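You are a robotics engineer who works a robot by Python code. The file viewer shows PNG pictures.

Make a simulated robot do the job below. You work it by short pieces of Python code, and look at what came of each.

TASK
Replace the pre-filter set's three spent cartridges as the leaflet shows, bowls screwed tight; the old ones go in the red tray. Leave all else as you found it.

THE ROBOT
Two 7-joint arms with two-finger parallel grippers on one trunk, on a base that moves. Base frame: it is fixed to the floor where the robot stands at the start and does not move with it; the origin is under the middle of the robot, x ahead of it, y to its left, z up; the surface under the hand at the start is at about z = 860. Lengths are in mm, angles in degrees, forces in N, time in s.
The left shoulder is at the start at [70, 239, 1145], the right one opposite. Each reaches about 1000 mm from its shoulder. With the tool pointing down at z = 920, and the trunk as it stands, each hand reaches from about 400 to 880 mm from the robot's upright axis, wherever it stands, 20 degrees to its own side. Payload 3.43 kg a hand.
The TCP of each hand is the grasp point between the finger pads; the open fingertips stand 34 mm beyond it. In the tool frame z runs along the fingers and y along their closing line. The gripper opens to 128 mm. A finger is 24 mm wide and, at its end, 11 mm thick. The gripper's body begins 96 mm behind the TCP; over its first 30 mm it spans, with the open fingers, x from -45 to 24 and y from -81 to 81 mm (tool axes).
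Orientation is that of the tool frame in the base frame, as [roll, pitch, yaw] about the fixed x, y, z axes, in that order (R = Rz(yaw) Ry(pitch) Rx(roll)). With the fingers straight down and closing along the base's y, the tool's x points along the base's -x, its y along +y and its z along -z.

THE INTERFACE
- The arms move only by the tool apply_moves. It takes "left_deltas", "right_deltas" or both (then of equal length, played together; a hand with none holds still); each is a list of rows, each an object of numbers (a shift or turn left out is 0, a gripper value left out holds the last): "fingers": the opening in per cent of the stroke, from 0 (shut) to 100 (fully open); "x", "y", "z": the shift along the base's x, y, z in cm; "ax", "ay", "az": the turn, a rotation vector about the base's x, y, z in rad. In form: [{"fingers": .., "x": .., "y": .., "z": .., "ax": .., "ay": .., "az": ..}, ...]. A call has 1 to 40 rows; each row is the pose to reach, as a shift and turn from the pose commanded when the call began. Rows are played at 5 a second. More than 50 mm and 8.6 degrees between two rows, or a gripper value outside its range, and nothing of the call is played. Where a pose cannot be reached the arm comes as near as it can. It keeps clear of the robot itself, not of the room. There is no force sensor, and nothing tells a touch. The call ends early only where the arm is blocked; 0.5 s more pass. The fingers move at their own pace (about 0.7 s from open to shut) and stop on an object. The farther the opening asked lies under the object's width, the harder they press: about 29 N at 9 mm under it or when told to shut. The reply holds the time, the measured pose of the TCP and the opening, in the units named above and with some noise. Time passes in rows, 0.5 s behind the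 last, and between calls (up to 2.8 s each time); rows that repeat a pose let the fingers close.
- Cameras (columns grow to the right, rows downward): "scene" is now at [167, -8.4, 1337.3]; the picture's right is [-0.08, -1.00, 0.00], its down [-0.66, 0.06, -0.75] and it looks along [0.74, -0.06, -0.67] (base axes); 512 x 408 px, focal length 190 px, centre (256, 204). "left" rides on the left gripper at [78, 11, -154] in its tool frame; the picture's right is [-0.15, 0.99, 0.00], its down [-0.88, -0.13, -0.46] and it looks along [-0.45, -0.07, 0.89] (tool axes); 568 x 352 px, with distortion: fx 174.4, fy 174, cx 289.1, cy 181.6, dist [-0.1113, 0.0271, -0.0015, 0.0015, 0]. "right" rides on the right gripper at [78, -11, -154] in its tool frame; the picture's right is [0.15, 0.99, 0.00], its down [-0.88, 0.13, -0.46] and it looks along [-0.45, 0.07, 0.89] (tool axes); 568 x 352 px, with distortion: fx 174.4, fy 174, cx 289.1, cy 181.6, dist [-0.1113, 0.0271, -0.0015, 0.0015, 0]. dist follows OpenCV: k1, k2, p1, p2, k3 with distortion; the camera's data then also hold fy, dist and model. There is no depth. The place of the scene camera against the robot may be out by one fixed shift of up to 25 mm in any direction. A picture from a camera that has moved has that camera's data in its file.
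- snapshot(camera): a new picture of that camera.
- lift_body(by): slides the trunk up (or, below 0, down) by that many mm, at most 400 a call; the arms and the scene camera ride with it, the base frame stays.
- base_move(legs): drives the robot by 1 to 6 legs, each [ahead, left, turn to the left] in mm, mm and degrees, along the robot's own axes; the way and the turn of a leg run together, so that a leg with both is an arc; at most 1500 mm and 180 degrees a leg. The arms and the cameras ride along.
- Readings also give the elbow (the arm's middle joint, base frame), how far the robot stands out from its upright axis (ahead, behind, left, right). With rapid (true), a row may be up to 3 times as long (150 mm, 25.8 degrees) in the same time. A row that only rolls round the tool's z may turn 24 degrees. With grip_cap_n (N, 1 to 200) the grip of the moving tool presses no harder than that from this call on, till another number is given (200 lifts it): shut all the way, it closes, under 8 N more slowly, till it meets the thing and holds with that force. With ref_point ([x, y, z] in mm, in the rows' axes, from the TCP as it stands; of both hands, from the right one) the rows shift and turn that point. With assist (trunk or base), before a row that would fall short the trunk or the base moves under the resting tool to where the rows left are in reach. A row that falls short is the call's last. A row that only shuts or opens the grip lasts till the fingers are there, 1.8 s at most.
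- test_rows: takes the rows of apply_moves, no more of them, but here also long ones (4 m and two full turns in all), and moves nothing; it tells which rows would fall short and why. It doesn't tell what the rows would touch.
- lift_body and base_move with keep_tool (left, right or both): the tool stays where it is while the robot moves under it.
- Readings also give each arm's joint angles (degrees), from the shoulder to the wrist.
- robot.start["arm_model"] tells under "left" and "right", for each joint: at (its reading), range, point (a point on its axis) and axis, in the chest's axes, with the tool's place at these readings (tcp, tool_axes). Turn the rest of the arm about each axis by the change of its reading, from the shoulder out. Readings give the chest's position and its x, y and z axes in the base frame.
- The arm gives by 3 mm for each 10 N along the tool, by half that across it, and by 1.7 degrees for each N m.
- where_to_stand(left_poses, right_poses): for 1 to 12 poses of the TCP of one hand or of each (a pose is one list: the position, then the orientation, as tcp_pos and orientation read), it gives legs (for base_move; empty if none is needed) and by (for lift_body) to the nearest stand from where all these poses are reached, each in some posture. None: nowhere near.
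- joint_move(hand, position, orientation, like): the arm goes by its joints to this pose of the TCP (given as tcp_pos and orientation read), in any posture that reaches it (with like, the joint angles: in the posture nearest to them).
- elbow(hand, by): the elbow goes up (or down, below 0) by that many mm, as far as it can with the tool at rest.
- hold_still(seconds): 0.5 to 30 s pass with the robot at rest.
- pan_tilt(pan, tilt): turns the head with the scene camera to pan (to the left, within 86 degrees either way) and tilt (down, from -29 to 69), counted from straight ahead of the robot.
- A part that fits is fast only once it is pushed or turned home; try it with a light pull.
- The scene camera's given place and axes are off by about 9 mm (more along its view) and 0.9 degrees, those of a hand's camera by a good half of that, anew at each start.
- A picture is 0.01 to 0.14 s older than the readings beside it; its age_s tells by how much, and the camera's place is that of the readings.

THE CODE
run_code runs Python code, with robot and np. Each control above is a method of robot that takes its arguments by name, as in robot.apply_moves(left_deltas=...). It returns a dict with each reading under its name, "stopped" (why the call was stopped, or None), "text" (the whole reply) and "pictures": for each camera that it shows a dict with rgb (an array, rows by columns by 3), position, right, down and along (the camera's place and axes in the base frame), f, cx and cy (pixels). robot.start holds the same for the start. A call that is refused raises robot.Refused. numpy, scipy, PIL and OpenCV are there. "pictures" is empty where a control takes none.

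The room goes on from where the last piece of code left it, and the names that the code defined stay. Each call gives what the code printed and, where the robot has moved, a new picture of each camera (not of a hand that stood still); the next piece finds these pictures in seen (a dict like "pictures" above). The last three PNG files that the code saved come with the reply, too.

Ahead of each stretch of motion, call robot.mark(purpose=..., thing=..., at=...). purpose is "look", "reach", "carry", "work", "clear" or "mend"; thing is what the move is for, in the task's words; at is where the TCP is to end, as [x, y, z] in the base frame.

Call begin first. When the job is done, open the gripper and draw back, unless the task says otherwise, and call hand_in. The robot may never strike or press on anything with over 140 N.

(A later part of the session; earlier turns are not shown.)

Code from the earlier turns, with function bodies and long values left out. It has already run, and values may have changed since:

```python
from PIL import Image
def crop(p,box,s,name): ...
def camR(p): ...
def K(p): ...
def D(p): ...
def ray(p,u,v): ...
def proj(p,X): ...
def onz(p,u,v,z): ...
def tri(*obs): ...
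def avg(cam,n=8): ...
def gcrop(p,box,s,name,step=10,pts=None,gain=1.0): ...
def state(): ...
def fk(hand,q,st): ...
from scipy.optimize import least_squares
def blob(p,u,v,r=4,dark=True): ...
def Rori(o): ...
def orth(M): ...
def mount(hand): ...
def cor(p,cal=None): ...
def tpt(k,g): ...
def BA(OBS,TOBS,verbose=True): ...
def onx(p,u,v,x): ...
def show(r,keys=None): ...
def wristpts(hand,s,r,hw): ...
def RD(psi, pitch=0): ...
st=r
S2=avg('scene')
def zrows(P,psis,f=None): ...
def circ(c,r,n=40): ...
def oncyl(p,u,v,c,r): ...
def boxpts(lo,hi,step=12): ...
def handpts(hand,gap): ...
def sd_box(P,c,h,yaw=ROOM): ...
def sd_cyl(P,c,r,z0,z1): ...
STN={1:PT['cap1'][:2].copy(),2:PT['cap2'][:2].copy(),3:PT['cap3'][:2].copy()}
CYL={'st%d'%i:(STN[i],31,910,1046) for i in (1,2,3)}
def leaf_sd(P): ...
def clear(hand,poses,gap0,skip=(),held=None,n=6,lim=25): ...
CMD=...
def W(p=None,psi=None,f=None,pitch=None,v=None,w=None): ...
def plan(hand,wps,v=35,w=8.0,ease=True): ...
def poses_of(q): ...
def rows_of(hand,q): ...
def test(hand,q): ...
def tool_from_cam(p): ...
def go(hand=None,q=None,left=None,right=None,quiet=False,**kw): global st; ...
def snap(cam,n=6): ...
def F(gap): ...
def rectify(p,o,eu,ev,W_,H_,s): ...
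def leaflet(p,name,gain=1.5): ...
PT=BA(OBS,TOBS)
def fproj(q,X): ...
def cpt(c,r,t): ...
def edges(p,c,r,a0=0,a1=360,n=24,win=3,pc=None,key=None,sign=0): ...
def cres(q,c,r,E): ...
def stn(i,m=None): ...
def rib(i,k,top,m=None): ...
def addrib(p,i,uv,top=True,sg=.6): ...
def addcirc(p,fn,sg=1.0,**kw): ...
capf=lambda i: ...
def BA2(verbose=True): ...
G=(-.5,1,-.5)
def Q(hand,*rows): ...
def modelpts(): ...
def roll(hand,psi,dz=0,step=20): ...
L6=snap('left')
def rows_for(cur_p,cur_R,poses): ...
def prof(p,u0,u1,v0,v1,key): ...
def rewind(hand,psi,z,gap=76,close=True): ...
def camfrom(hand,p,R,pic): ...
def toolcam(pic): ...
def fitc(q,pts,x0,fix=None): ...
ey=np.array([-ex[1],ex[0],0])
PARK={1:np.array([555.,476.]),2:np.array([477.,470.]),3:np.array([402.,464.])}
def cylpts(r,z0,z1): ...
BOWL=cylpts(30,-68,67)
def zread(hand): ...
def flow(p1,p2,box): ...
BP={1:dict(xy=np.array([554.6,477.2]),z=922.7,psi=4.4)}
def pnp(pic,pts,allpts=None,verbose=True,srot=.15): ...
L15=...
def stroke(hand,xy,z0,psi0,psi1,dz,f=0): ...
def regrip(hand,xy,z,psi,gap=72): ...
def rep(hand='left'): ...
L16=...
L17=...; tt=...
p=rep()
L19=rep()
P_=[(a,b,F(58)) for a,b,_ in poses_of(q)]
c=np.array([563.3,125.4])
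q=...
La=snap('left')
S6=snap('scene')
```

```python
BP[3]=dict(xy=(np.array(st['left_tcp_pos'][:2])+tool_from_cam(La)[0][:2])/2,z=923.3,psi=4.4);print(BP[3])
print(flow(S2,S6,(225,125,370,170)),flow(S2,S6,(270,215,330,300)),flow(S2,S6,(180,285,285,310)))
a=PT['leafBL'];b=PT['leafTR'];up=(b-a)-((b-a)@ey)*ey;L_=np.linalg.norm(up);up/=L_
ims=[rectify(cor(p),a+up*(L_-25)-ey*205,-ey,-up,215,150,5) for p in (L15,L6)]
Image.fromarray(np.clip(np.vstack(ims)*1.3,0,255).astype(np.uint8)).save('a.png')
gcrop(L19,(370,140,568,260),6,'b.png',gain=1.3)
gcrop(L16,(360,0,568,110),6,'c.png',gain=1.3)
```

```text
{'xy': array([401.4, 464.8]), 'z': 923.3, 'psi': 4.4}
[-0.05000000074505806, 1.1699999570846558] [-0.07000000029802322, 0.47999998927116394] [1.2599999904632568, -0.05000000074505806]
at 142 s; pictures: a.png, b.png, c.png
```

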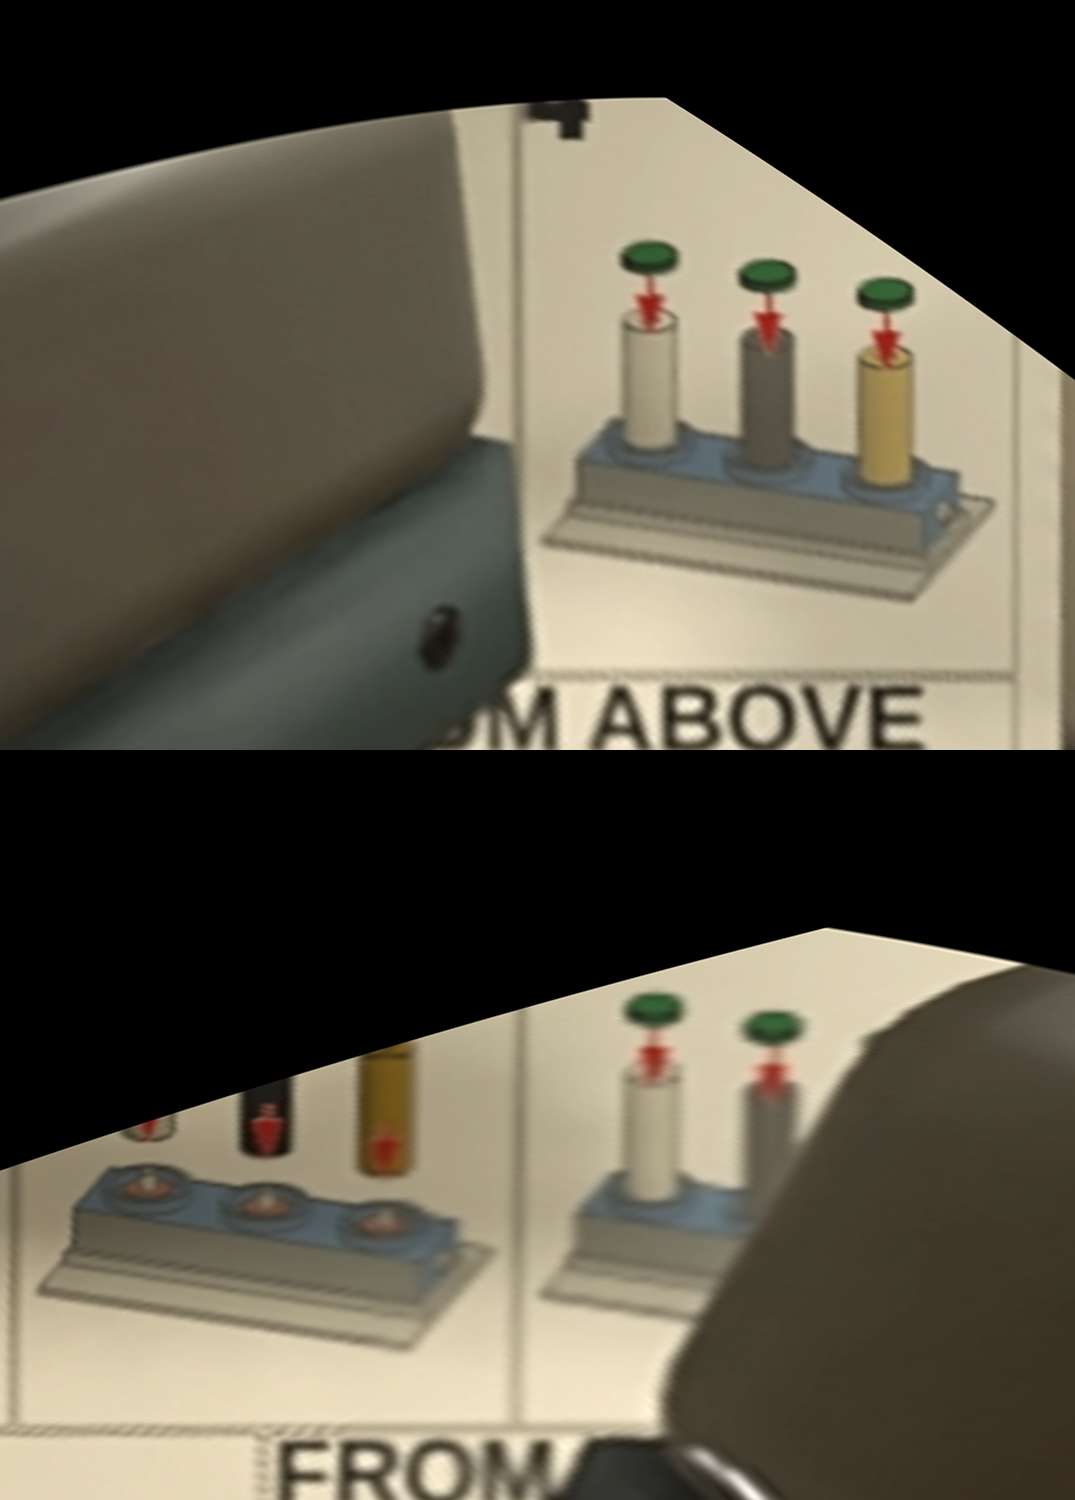

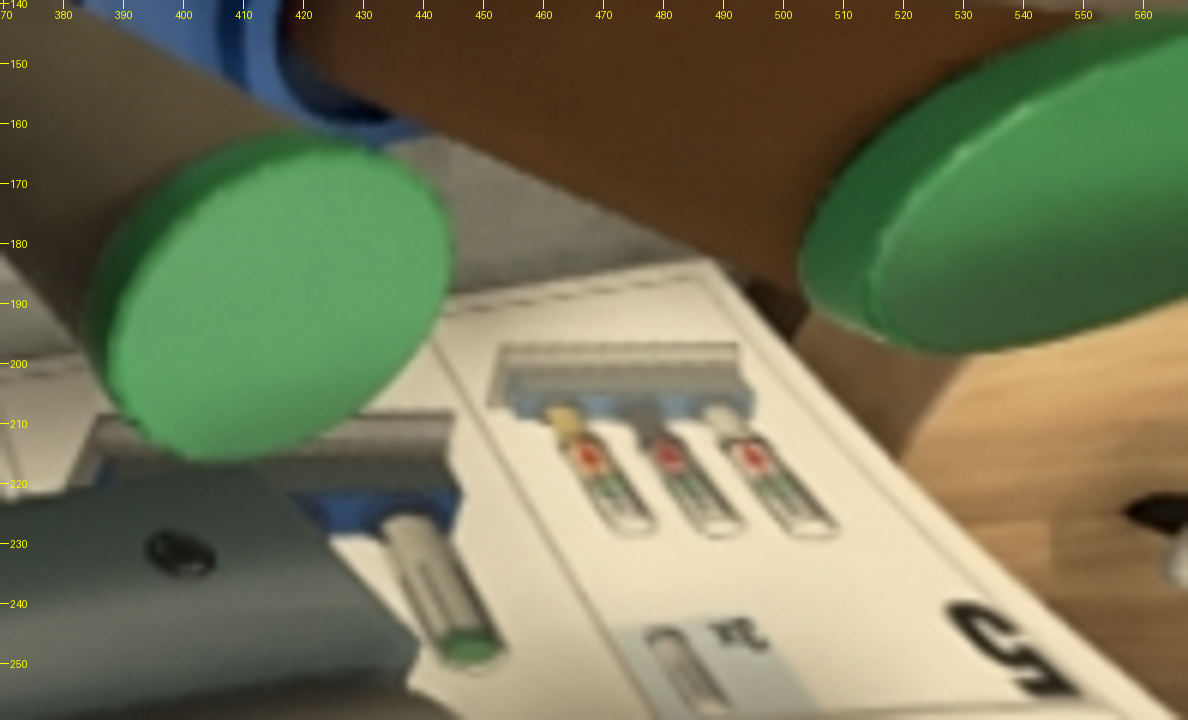

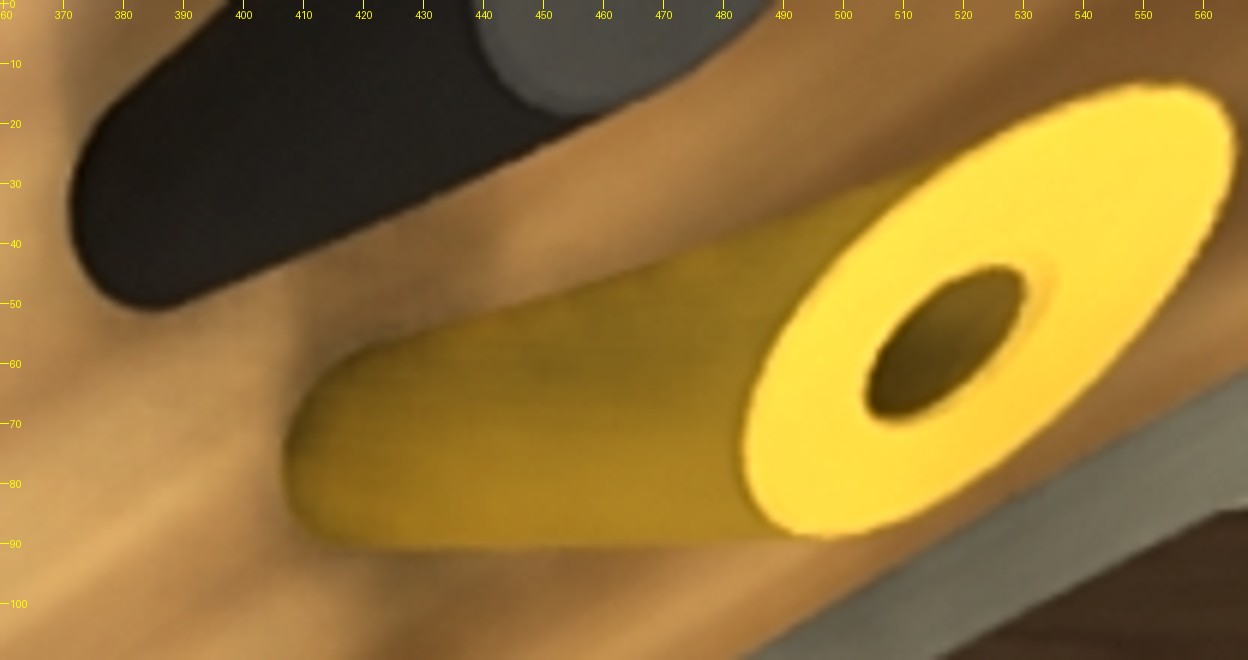

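```python
q19=cor(L19)
top=[(444.8,182),(440,170),(425,163.3),(405,169),(392,183),(387,198),(392,211),(405,216.3),(425,210),(439,196)]
x,e=fitc(q19,top,[556,230,1038,23],(2,1037.8));print(x,e)
for th in (7,8,9,10,11,12):
    P_=np.array([onz(q19,u,v,1037.8-th) for u,v in [(418,161),(402,165),(390,176),(383.7,191)]]);print(th,np.linalg.norm(P_[:,:2]-x[:2],axis=1))
    d=ray(q19,375,178) 
# cartridge radius from its silhouette lines
def sil(q,u,v,c):
    d=ray(q,u,v)[:2];d/=np.linalg.norm(d);e=np.array(c[:2])-q['position'][:2];return round(float(d[0]*e[1]-d[1]*e[0]),2)
print(sil(q19,381,141,x),sil(q19,400,153,x),sil(q19,370,171.5,x),sil(q19,380,184.5,x))
q16=cor(L16)
print(fitc(q16,[(483.3,73),(497,89),(520,80),(550,55),(565.5,25),(552,13),(520,26),(495,48)],[552,-95,976,21],(2,976)))
print(fitc(q16,[(503.5,65),(509,69.8),(522,62),(530.5,48),(525,43.7),(511,51)],[552,-95,976,7],(2,976)))
gcrop(L19,(60,120,220,270),8,'a.png',gain=1.3)
gcrop(L17,(40,0,260,110),6,'b.png',gain=1.5)
```

```text
[ 555.6  229.5 1037.8   23.4] 0.803697621154992
7 [22.7 23.4 22.8 22.3]
8 [22.3 22.6 22.  21.8]
9 [21.9 21.9 21.2 21.2]
10 [21.6 21.2 20.3 20.7]
11 [21.3 20.5 19.5 20.2]
12 [21.1 19.8 18.7 19.8]
-20.3 -18.88 13.39 15.46
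(array([548.6, -97.4, 976. ,  22. ]), np.float64(0.6976585362322751))
(array([548.8, -96.8, 976. ,   7.8]), np.float64(0.24462556065842378))
at 142 s; pictures: a.png, b.png
```

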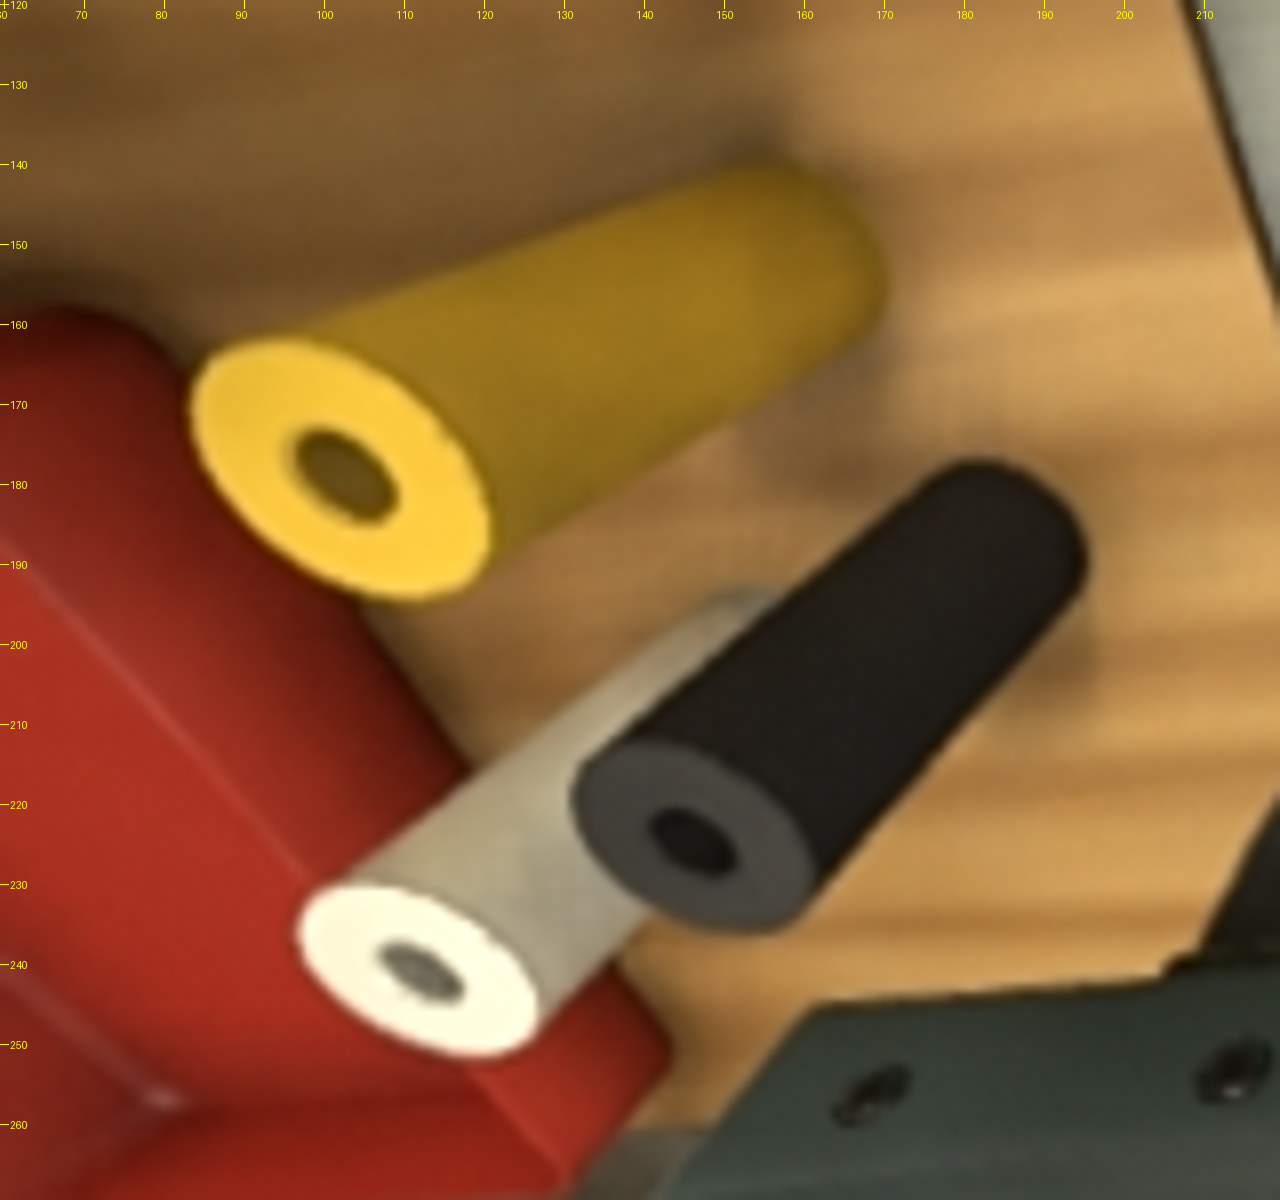

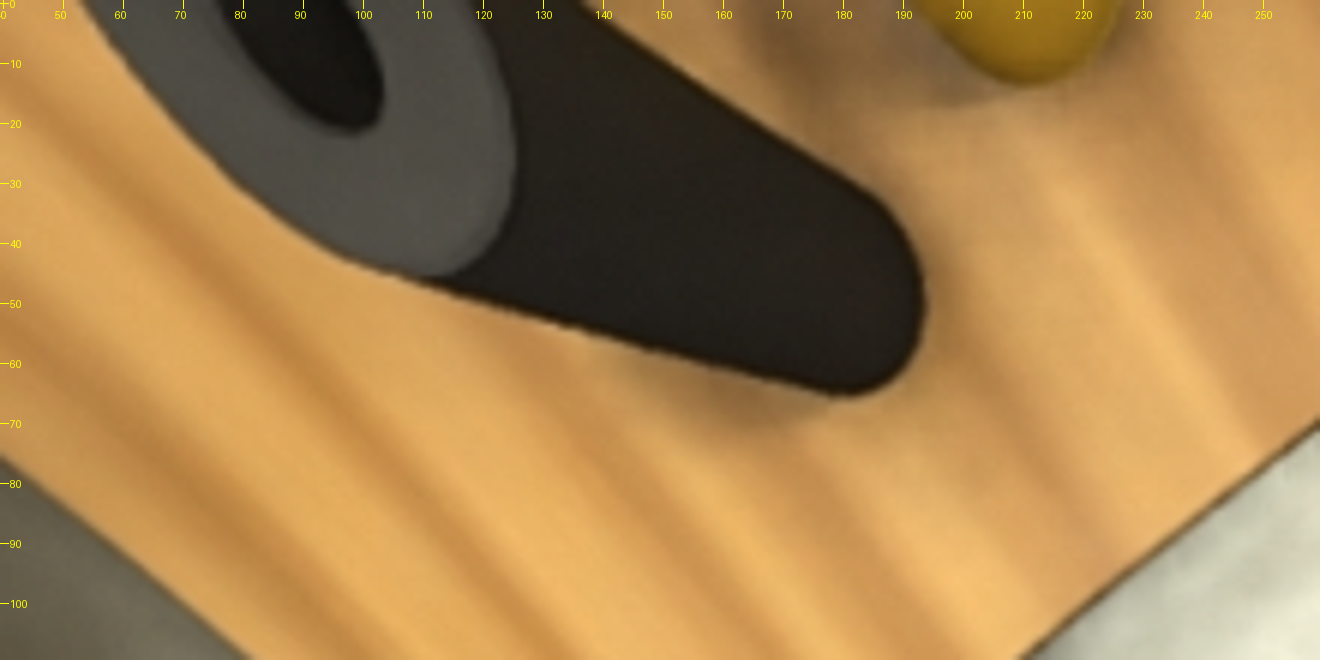

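```python
robot.mark(purpose='clear',thing='right bowl',at=[402,465,1035])
r=go('left',Q('left',dict(f=F(80))))
CYL['pk3']=(BP[3]['xy'],31,857,993)
robot.mark(purpose='reach',thing='left green cap',at=[548,334,1065])
c=STN[1]
q=plan('left',[W([*BP[3]['xy'],1030]),W([440,425,1085],f=F(70)),W([525,350,1100]),W([*c,1088],v=16),W([*c,1065.5],v=12)])
print(len(q),clear('left',poses_of(q),80))
tt=test('left',q);print(tt)
if 'every' in tt:
    r=go('left',q)
    L20=snap('left');print(tool_from_cam(L20)[0]);S7=snap('scene')
    gcrop(L20,(235,115,345,205),10,'a.png',gain=1.3,pts=fproj(toolcam(L20),circ([0,0,-27.7],23)))
    gcrop(S7,(175,220,225,270),20,'b.png',gain=1.3)
```

```text
left t 142.6 cmd [402.  464.  922.3] 4.4 err [-0.5  1.1  0.2] [-0.0, -0.0, 0.1] camerr None gap 79.8 q [63.5, 61.6, -90.6, 133.2, 64.1, -81.5, 78.0] elbow [277.4, 775.5, 1226.1]
14 {('finger', 'pk3'): (8.2, 3), ('finger', 'st1'): (12.0, 12), ('wrist', 'teal1'): (10.9, 13)}
every row is in reach
left t 145.9 cmd [ 548.3  334.5 1065.5] 4.4 err [-0.1  1.6 -0.3] [-0.08, -0.21, -0.0] camerr None gap 69.7 q [82.2, 38.2, -83.0, 113.7, 84.8, -94.2, 79.2] elbow [421.7, 652.4, 1280.1]
[ 549.4  335.6 1064.5]
at 146 s; pictures: scene, left, a.png, b.png
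```

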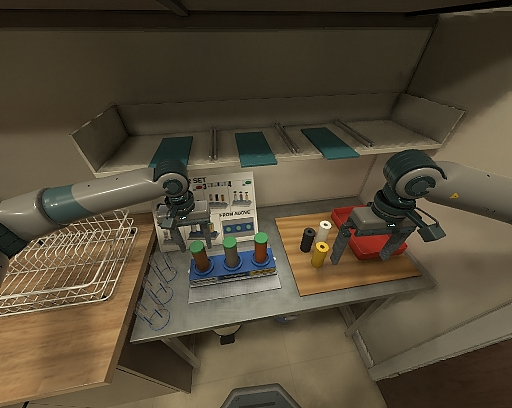

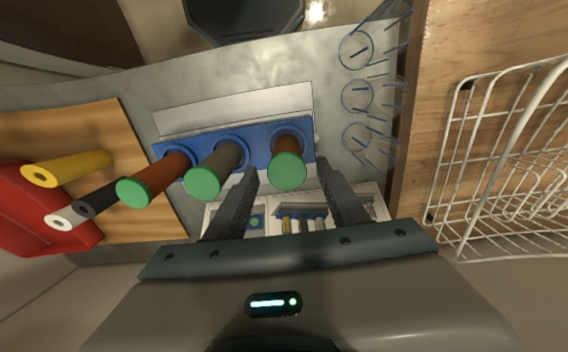

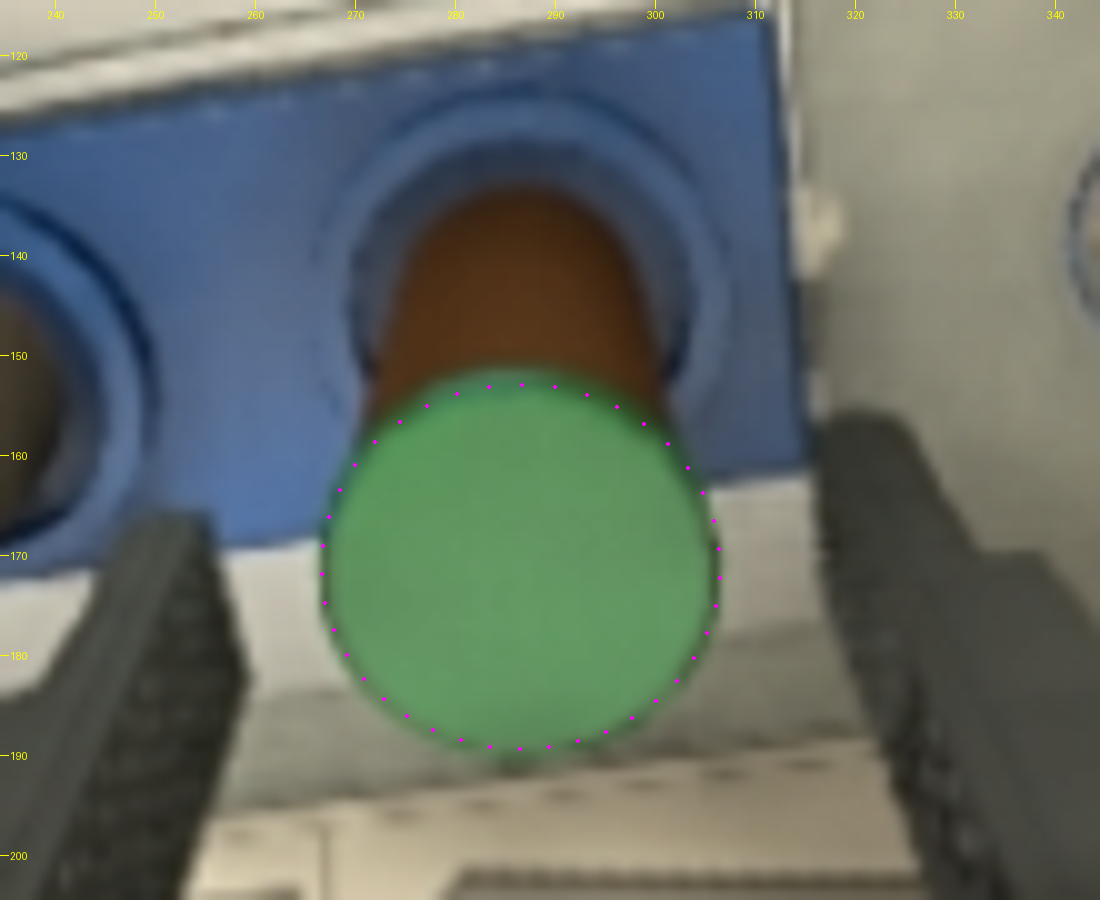

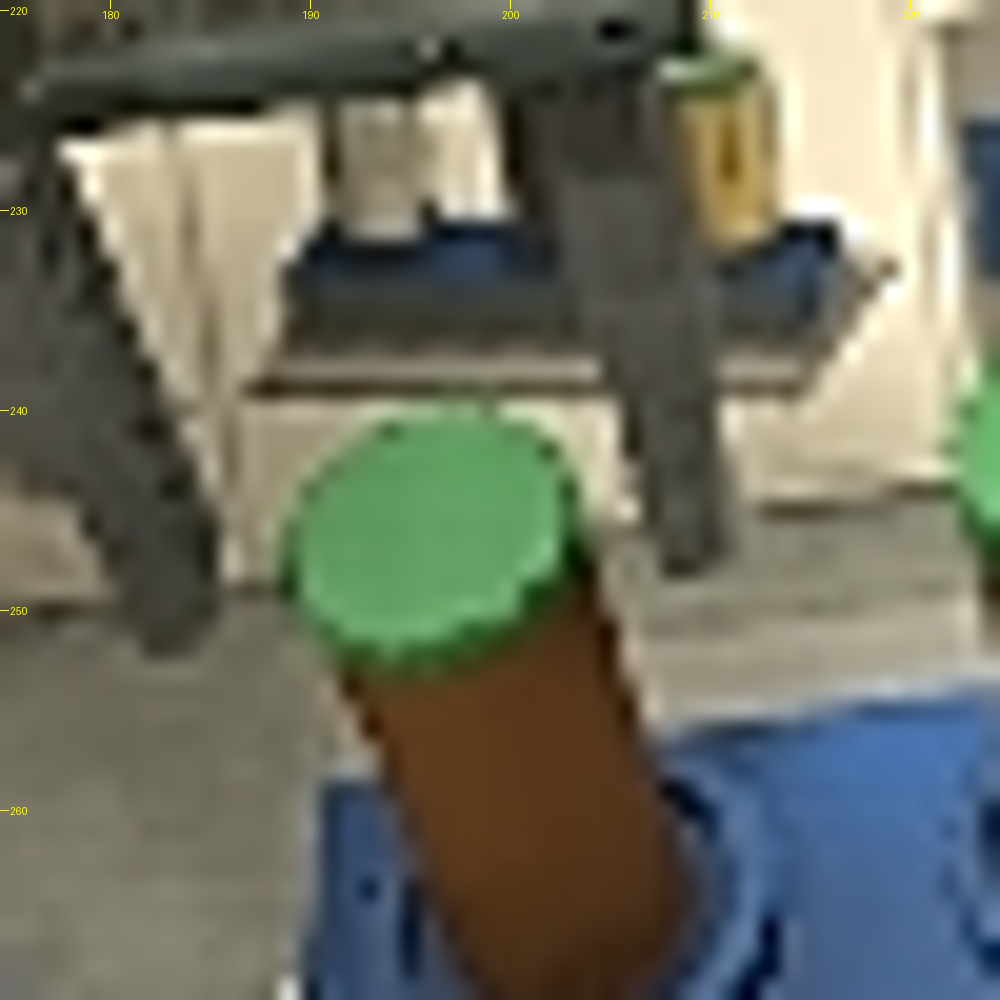

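```python
r=go('left',Q('left',dict(f=F(40))))
L21=snap('left')
robot.mark(purpose='carry',thing='left green cap (off the old cartridge, onto the table)',at=[420,334,892])
r=go('left',Q('left',dict(dz=4),dict(dz=8),dict(dz=10)))
L22=snap('left');S8=snap('scene');print(tool_from_cam(L22)[0])
gcrop(L21,(235,115,345,205),8,'a.png',gain=1.3,pts=fproj(toolcam(L20),circ([0,0,-27.7],23)))
gcrop(L22,(235,115,345,205),8,'b.png',gain=1.3,pts=fproj(toolcam(L20),circ([0,0,-27.7],23)))
gcrop(S8,(175,220,225,280),16,'c.png',gain=1.3)
```

```text
left t 146.4 cmd [ 548.3  334.5 1065.5] 4.4 err [ 0.1  1.1 -0.3] [0.02, -0.2, 0.0] camerr None gap 45.9 q [82.2, 38.1, -83.0, 113.6, 84.9, -94.3, 79.3] elbow [425.4, 650.9, 1280.4]
left t 147.5 cmd [ 548.3  334.5 1087.5] 4.4 err [0.2 1.  0.5] [0.02, -0.2, 0.0] camerr None gap 45.9 q [84.0, 37.9, -81.8, 113.6, 87.1, -95.9, 79.5] elbow [428.7, 652.9, 1292.4]
[ 549.5  334.2 1087.1]
at 148 s; pictures: scene, left, a.png, b.png, c.png
```

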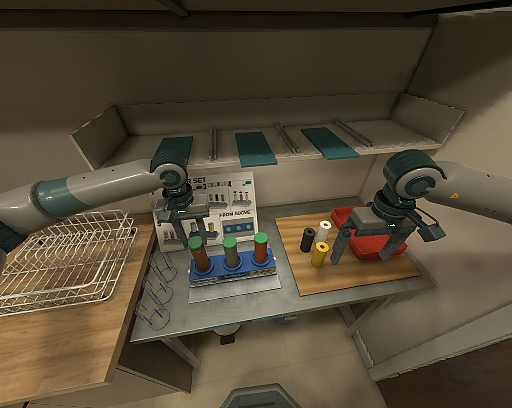

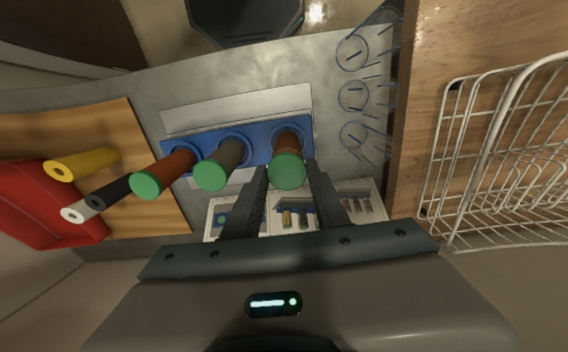

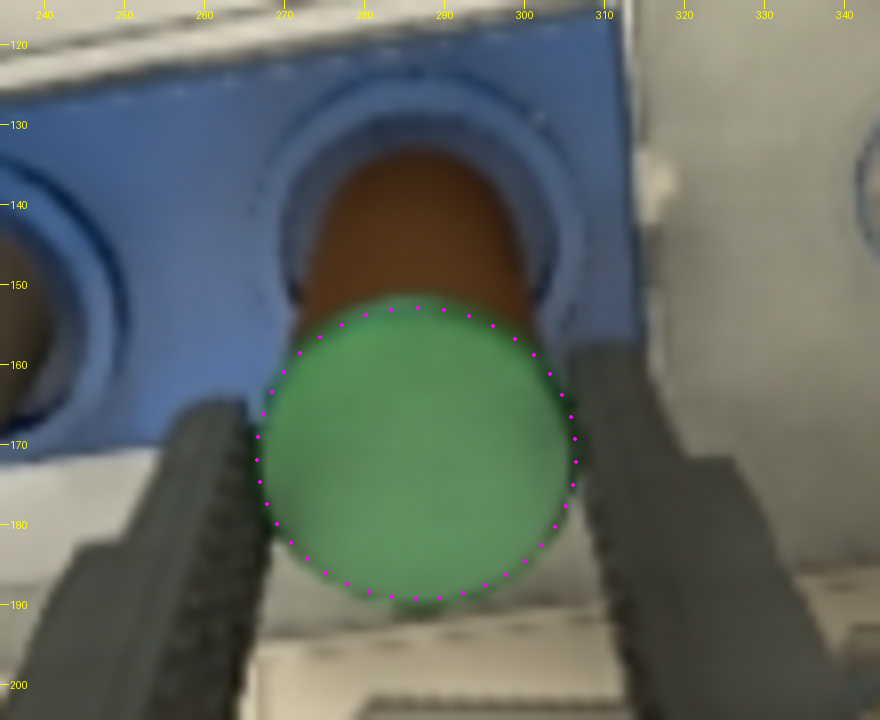

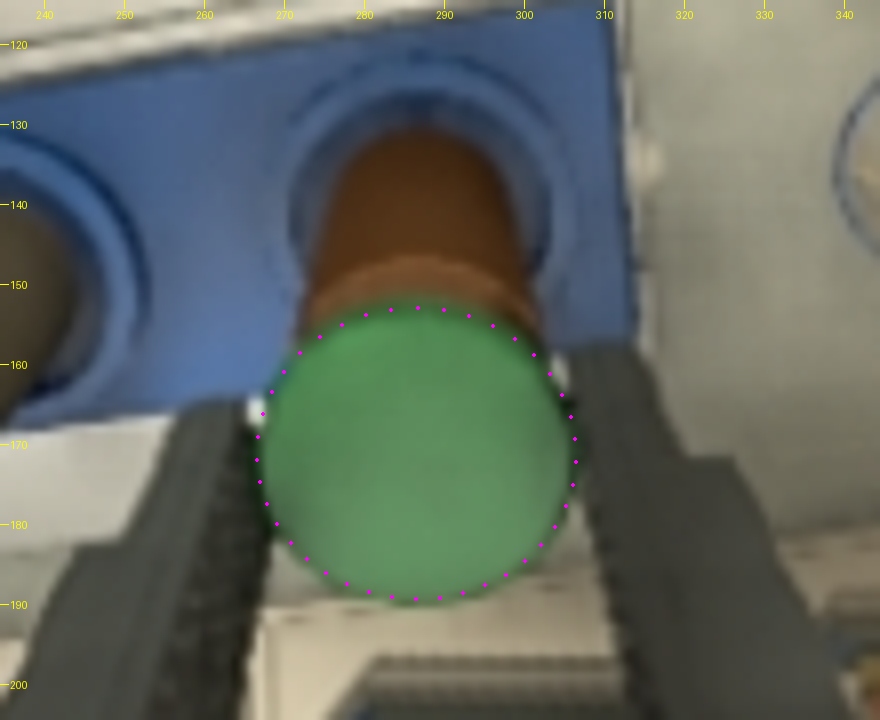

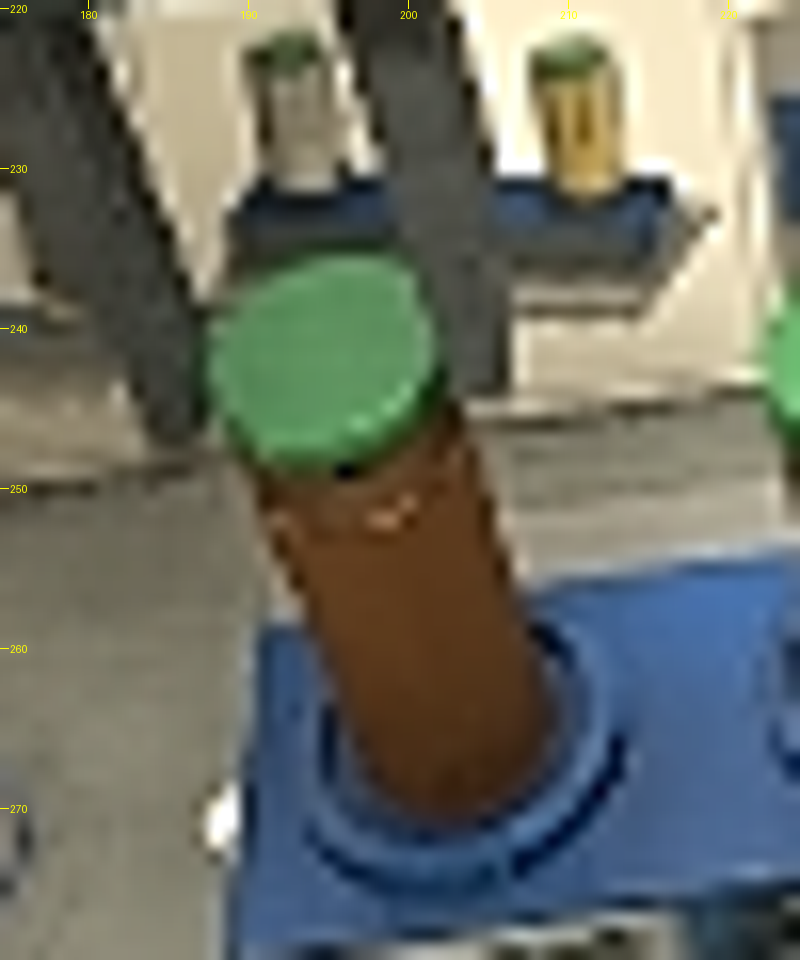

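```python
R2=snap('right',12)
gcrop(R2,(425,210,535,280),12,'a.png',gain=1.4)
```

```text
at 148 s; pictures: a.png
```

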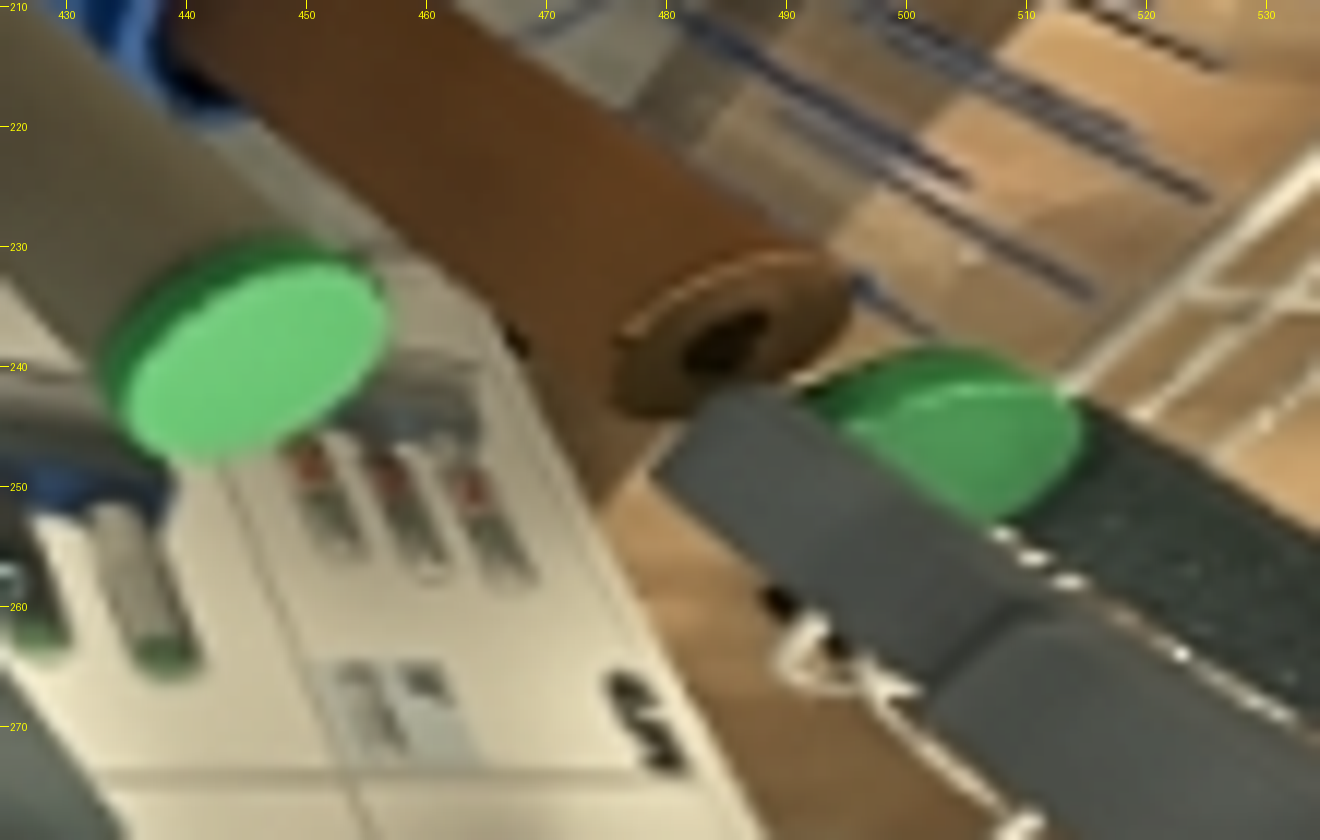

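```python
CYL['st1']=(STN[1],22,910,1030)
CP={1:np.array([419.,334.]),2:np.array([427.,230.]),3:np.array([435.,126.])}
CAPH=cylpts(23,26,44)
q=plan('left',[W([500,334,1088]),W([440,334,1030]),W([*CP[1],950]),W([*CP[1],903],v=22)])
print(len(q),clear('left',poses_of(q),46,held=CAPH),test('left',q))
r=go('left',q);print(zread('left'))
for z in (898,894,891):
    r=go('left',Q('left',dict(z=z)));zr=zread('left');print(z,zr)
    if zr>z+2: break
La=snap('left');S9=snap('scene')
gcrop(La,(235,115,345,205),8,'a.png',gain=1.3,pts=fproj(toolcam(L20),circ([0,0,-27.7],23)))
gcrop(S9,(165,280,225,330),16,'c.png',gain=1.3)
```

```text
10 {('finger', 'st1'): (23.9, 0), ('held', 'st1'): (13.9, 0), ('held', 'table'): (2.0, 9), ('finger', 'table'): (12.0, 9)} every row is in reach
left t 150.0 cmd [419. 334. 903.] 4.4 err [ 0.1  1.1 -0.4] [0.02, -0.2, 0.0] camerr None gap 45.5 q [64.9, 40.9, -94.1, 128.6, 61.9, -86.1, 93.6] elbow [382.8, 669.3, 1176.7]
902.4953478705728
left t 150.5 cmd [419. 334. 898.] 4.4 err [0.9 0.4 3.2] [-0.08, -0.31, -0.0] camerr None gap 45.5 q [64.8, 41.0, -94.1, 128.4, 61.7, -85.9, 93.4] elbow [380.2, 670.8, 1174.7]
898 901.555657268873
at 150 s; pictures: scene, left, a.png, c.png
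```

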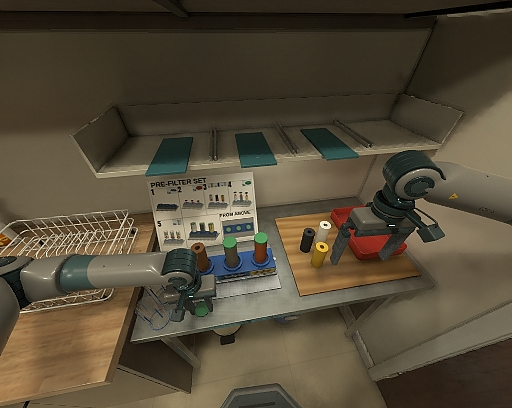

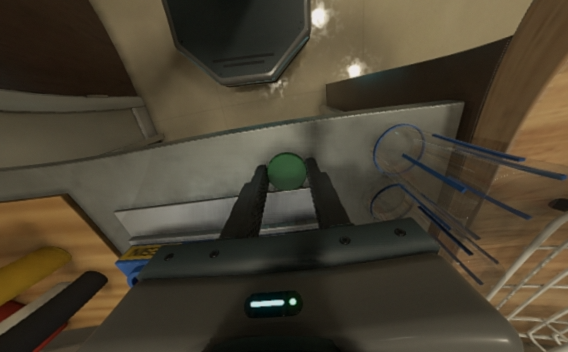

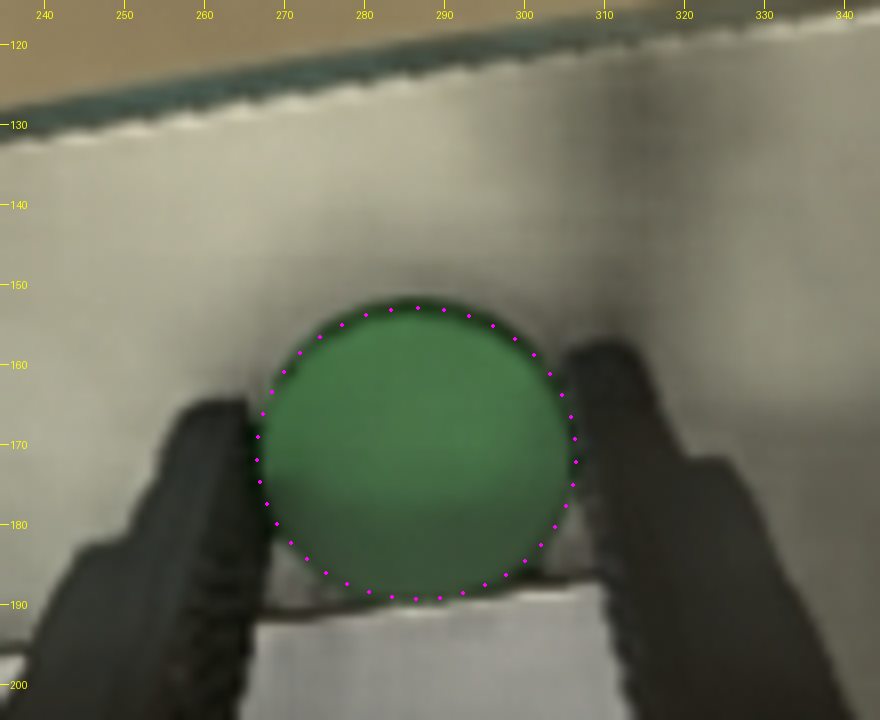

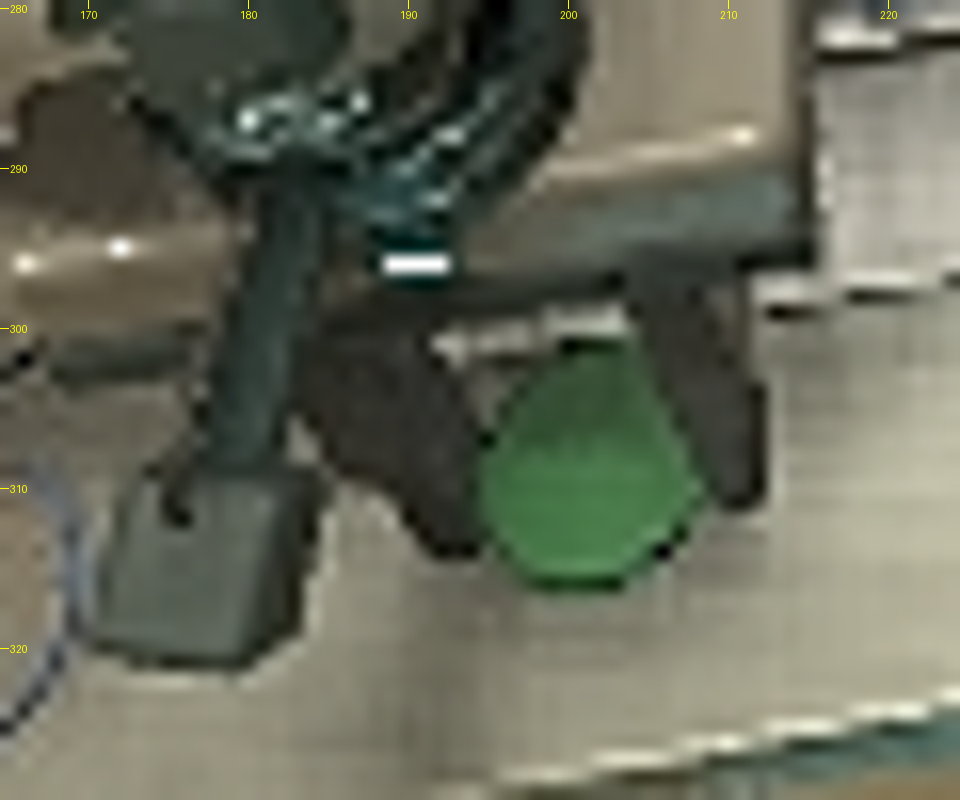

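```python
robot.mark(purpose='clear',thing='left green cap',at=[419,334,950])
r=go('left',Q('left',dict(z=900.7),dict(f=F(45)),dict(f=F(52)),dict(f=F(66))))
Lb=snap('left');S9=snap('scene')
gcrop(Lb,(235,115,345,205),8,'a.png',gain=1.3,pts=fproj(toolcam(L20),circ([0,0,-27.7],23)))
gcrop(S9,(165,280,225,330),16,'c.png',gain=1.3)
R2=snap('right',12);gcrop(R2,(410,130,480,180),14,'b.png',gain=1.4)
```

```text
left t 151.5 cmd [419.  334.  900.7] 4.4 err [ 0.5 -0.1 -0.8] [-0.09, -0.11, -0.1] camerr None gap 65.5 q [64.7, 40.9, -94.1, 128.2, 61.8, -85.9, 93.3] elbow [379.9, 668.5, 1174.4]
at 152 s; pictures: scene, left, a.png, c.png, b.png
```

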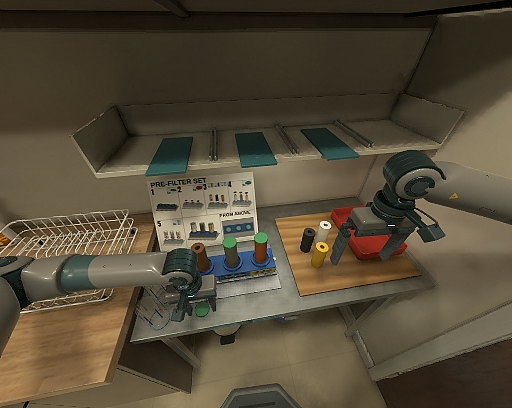

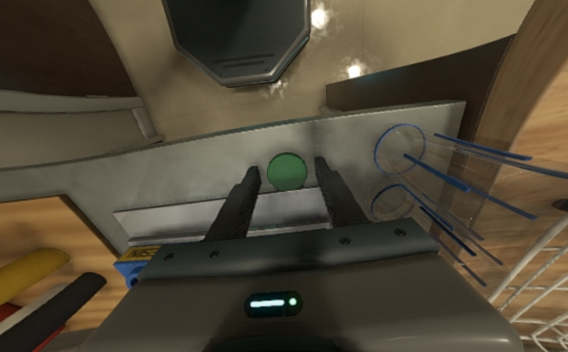

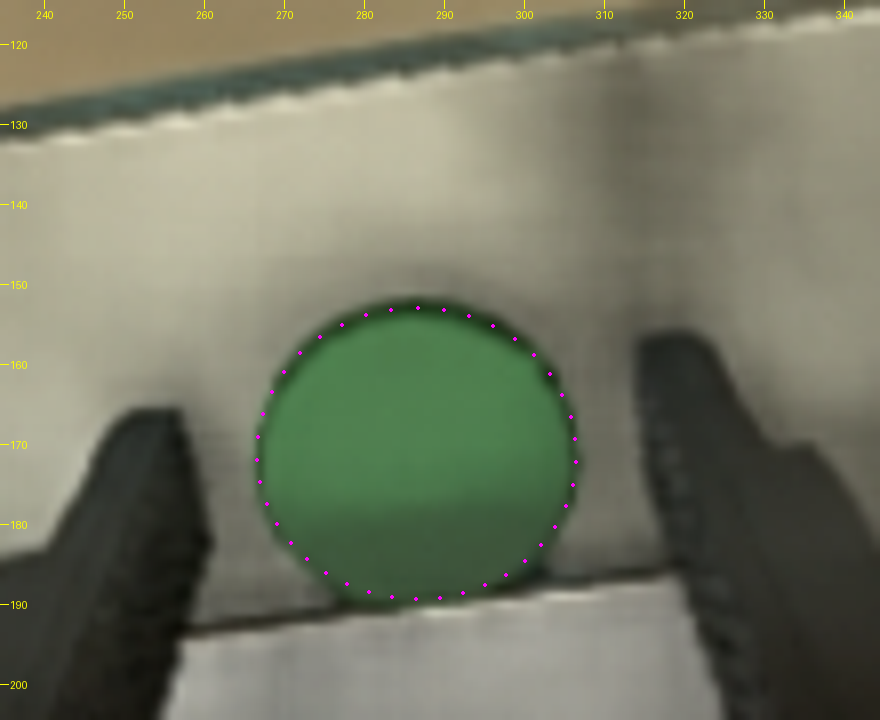

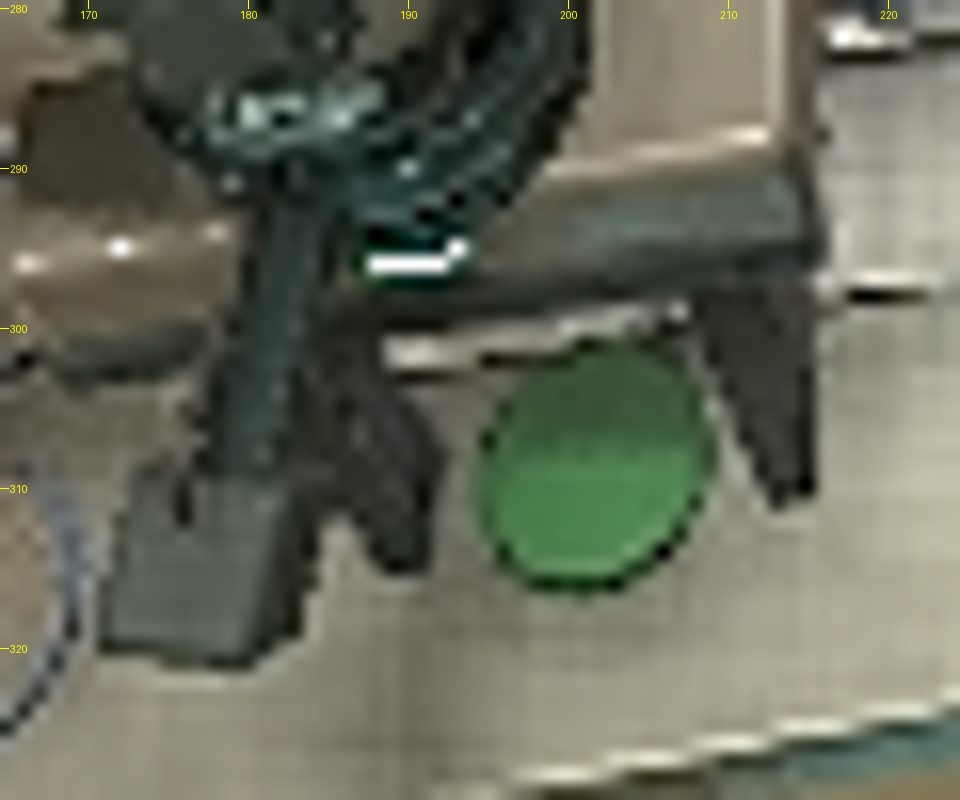

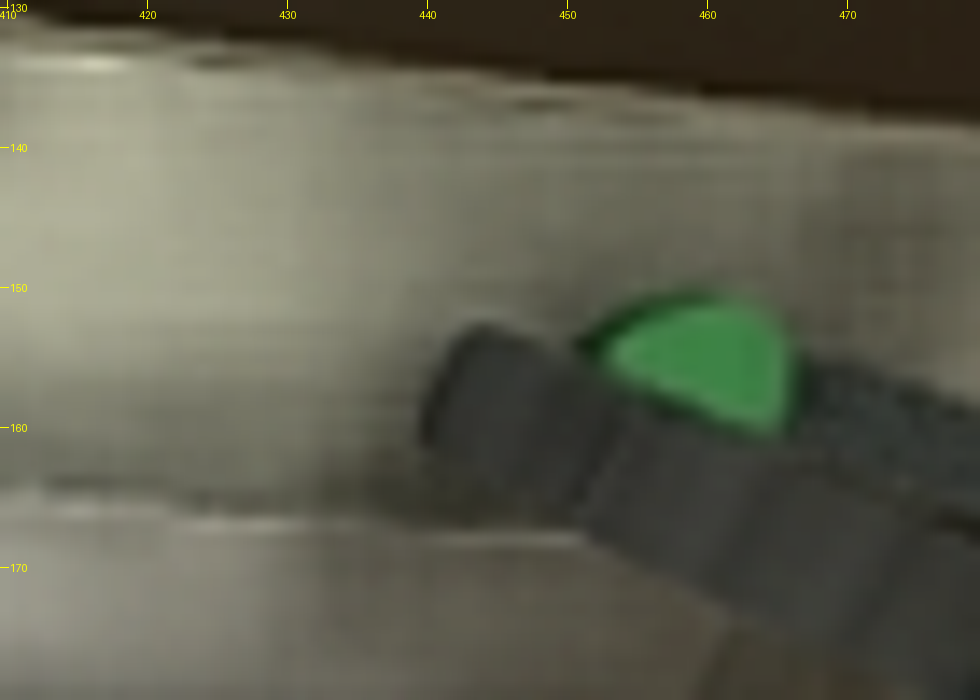

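```python
def cappos(p,zrel=-27.5,r=23.,rad=None,key=G,win=3):
    """centre of a green cap near the tool axis, in the psi=0 tool frame (x ahead, y left)"""
    T=toolcam(p);c=np.array([0,0,zrel])
    for _ in range(2):
        E=edges(p,c,r,a0=-100,a1=100,n=20,pc=T,key=key,sign=-1,win=win)
        s=least_squares(lambda x:cres(T,[x[0],x[1],zrel],x[2],E),[c[0],c[1],r],loss='soft_l1',f_scale=.3);c=np.array([s.x[0],s.x[1],zrel])
    return s.x.round(2)
print(cappos(L20),cappos(Lb))
CAPP={1:dict(cmd=CMD['left']['p'].copy(),xy=(np.array(st['left_tcp_pos'][:2])+tool_from_cam(Lb)[0][:2])/2)}
CYL['c1']=(CAPP[1]['xy'],23,857,875)
def fetchcap(i):
    robot.mark(purpose='reach',thing={2:'middle',3:'right'}[i]+' green cap',at=[*STN[i].round().tolist(),1065])
    c=STN[i];p0=CMD['left']['p']
    q=plan('left',[W([p0[0],p0[1],940]),W([455,(p0[1]+c[1])/2,1040],f=F(70)),W([c[0]-35,c[1]+10,1095]),W([*c,1088],v=16),W([*c,1065.3],v=12)])
    print(len(q),clear('left',poses_of(q),66))
    tt=test('left',q);print(tt)
    if 'every' in tt:
        go('left',q);p=snap('left');print(tool_from_cam(p)[0],cappos(p))
        gcrop(p,(235,115,345,205),8,'a.png',gain=1.3,pts=fproj(toolcam(L20),circ([0,0,-27.7],23)));return p
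L23=fetchcap(2)
```

```text
[ 1.2 -0.4 22.7] [ 1.5 -0.3 23. ]
13 {('finger', 'c1'): (14.4, 0), ('finger', 'st2'): (12.0, 12)}
every row is in reach
left t 154.7 cmd [ 556.2  230.3 1065.3] 4.4 err [-0.4 -1.1 -0.7] [0.11, -0.09, 0.0] camerr None gap 70.8 q [81.8, 24.1, -82.9, 106.7, 83.6, -95.7, 86.1] elbow [472.5, 560.1, 1273.6]
[ 555.5  229.1 1063.5] [ 2.2 -0.4 22.9]
at 155 s; pictures: scene, left, a.png
```

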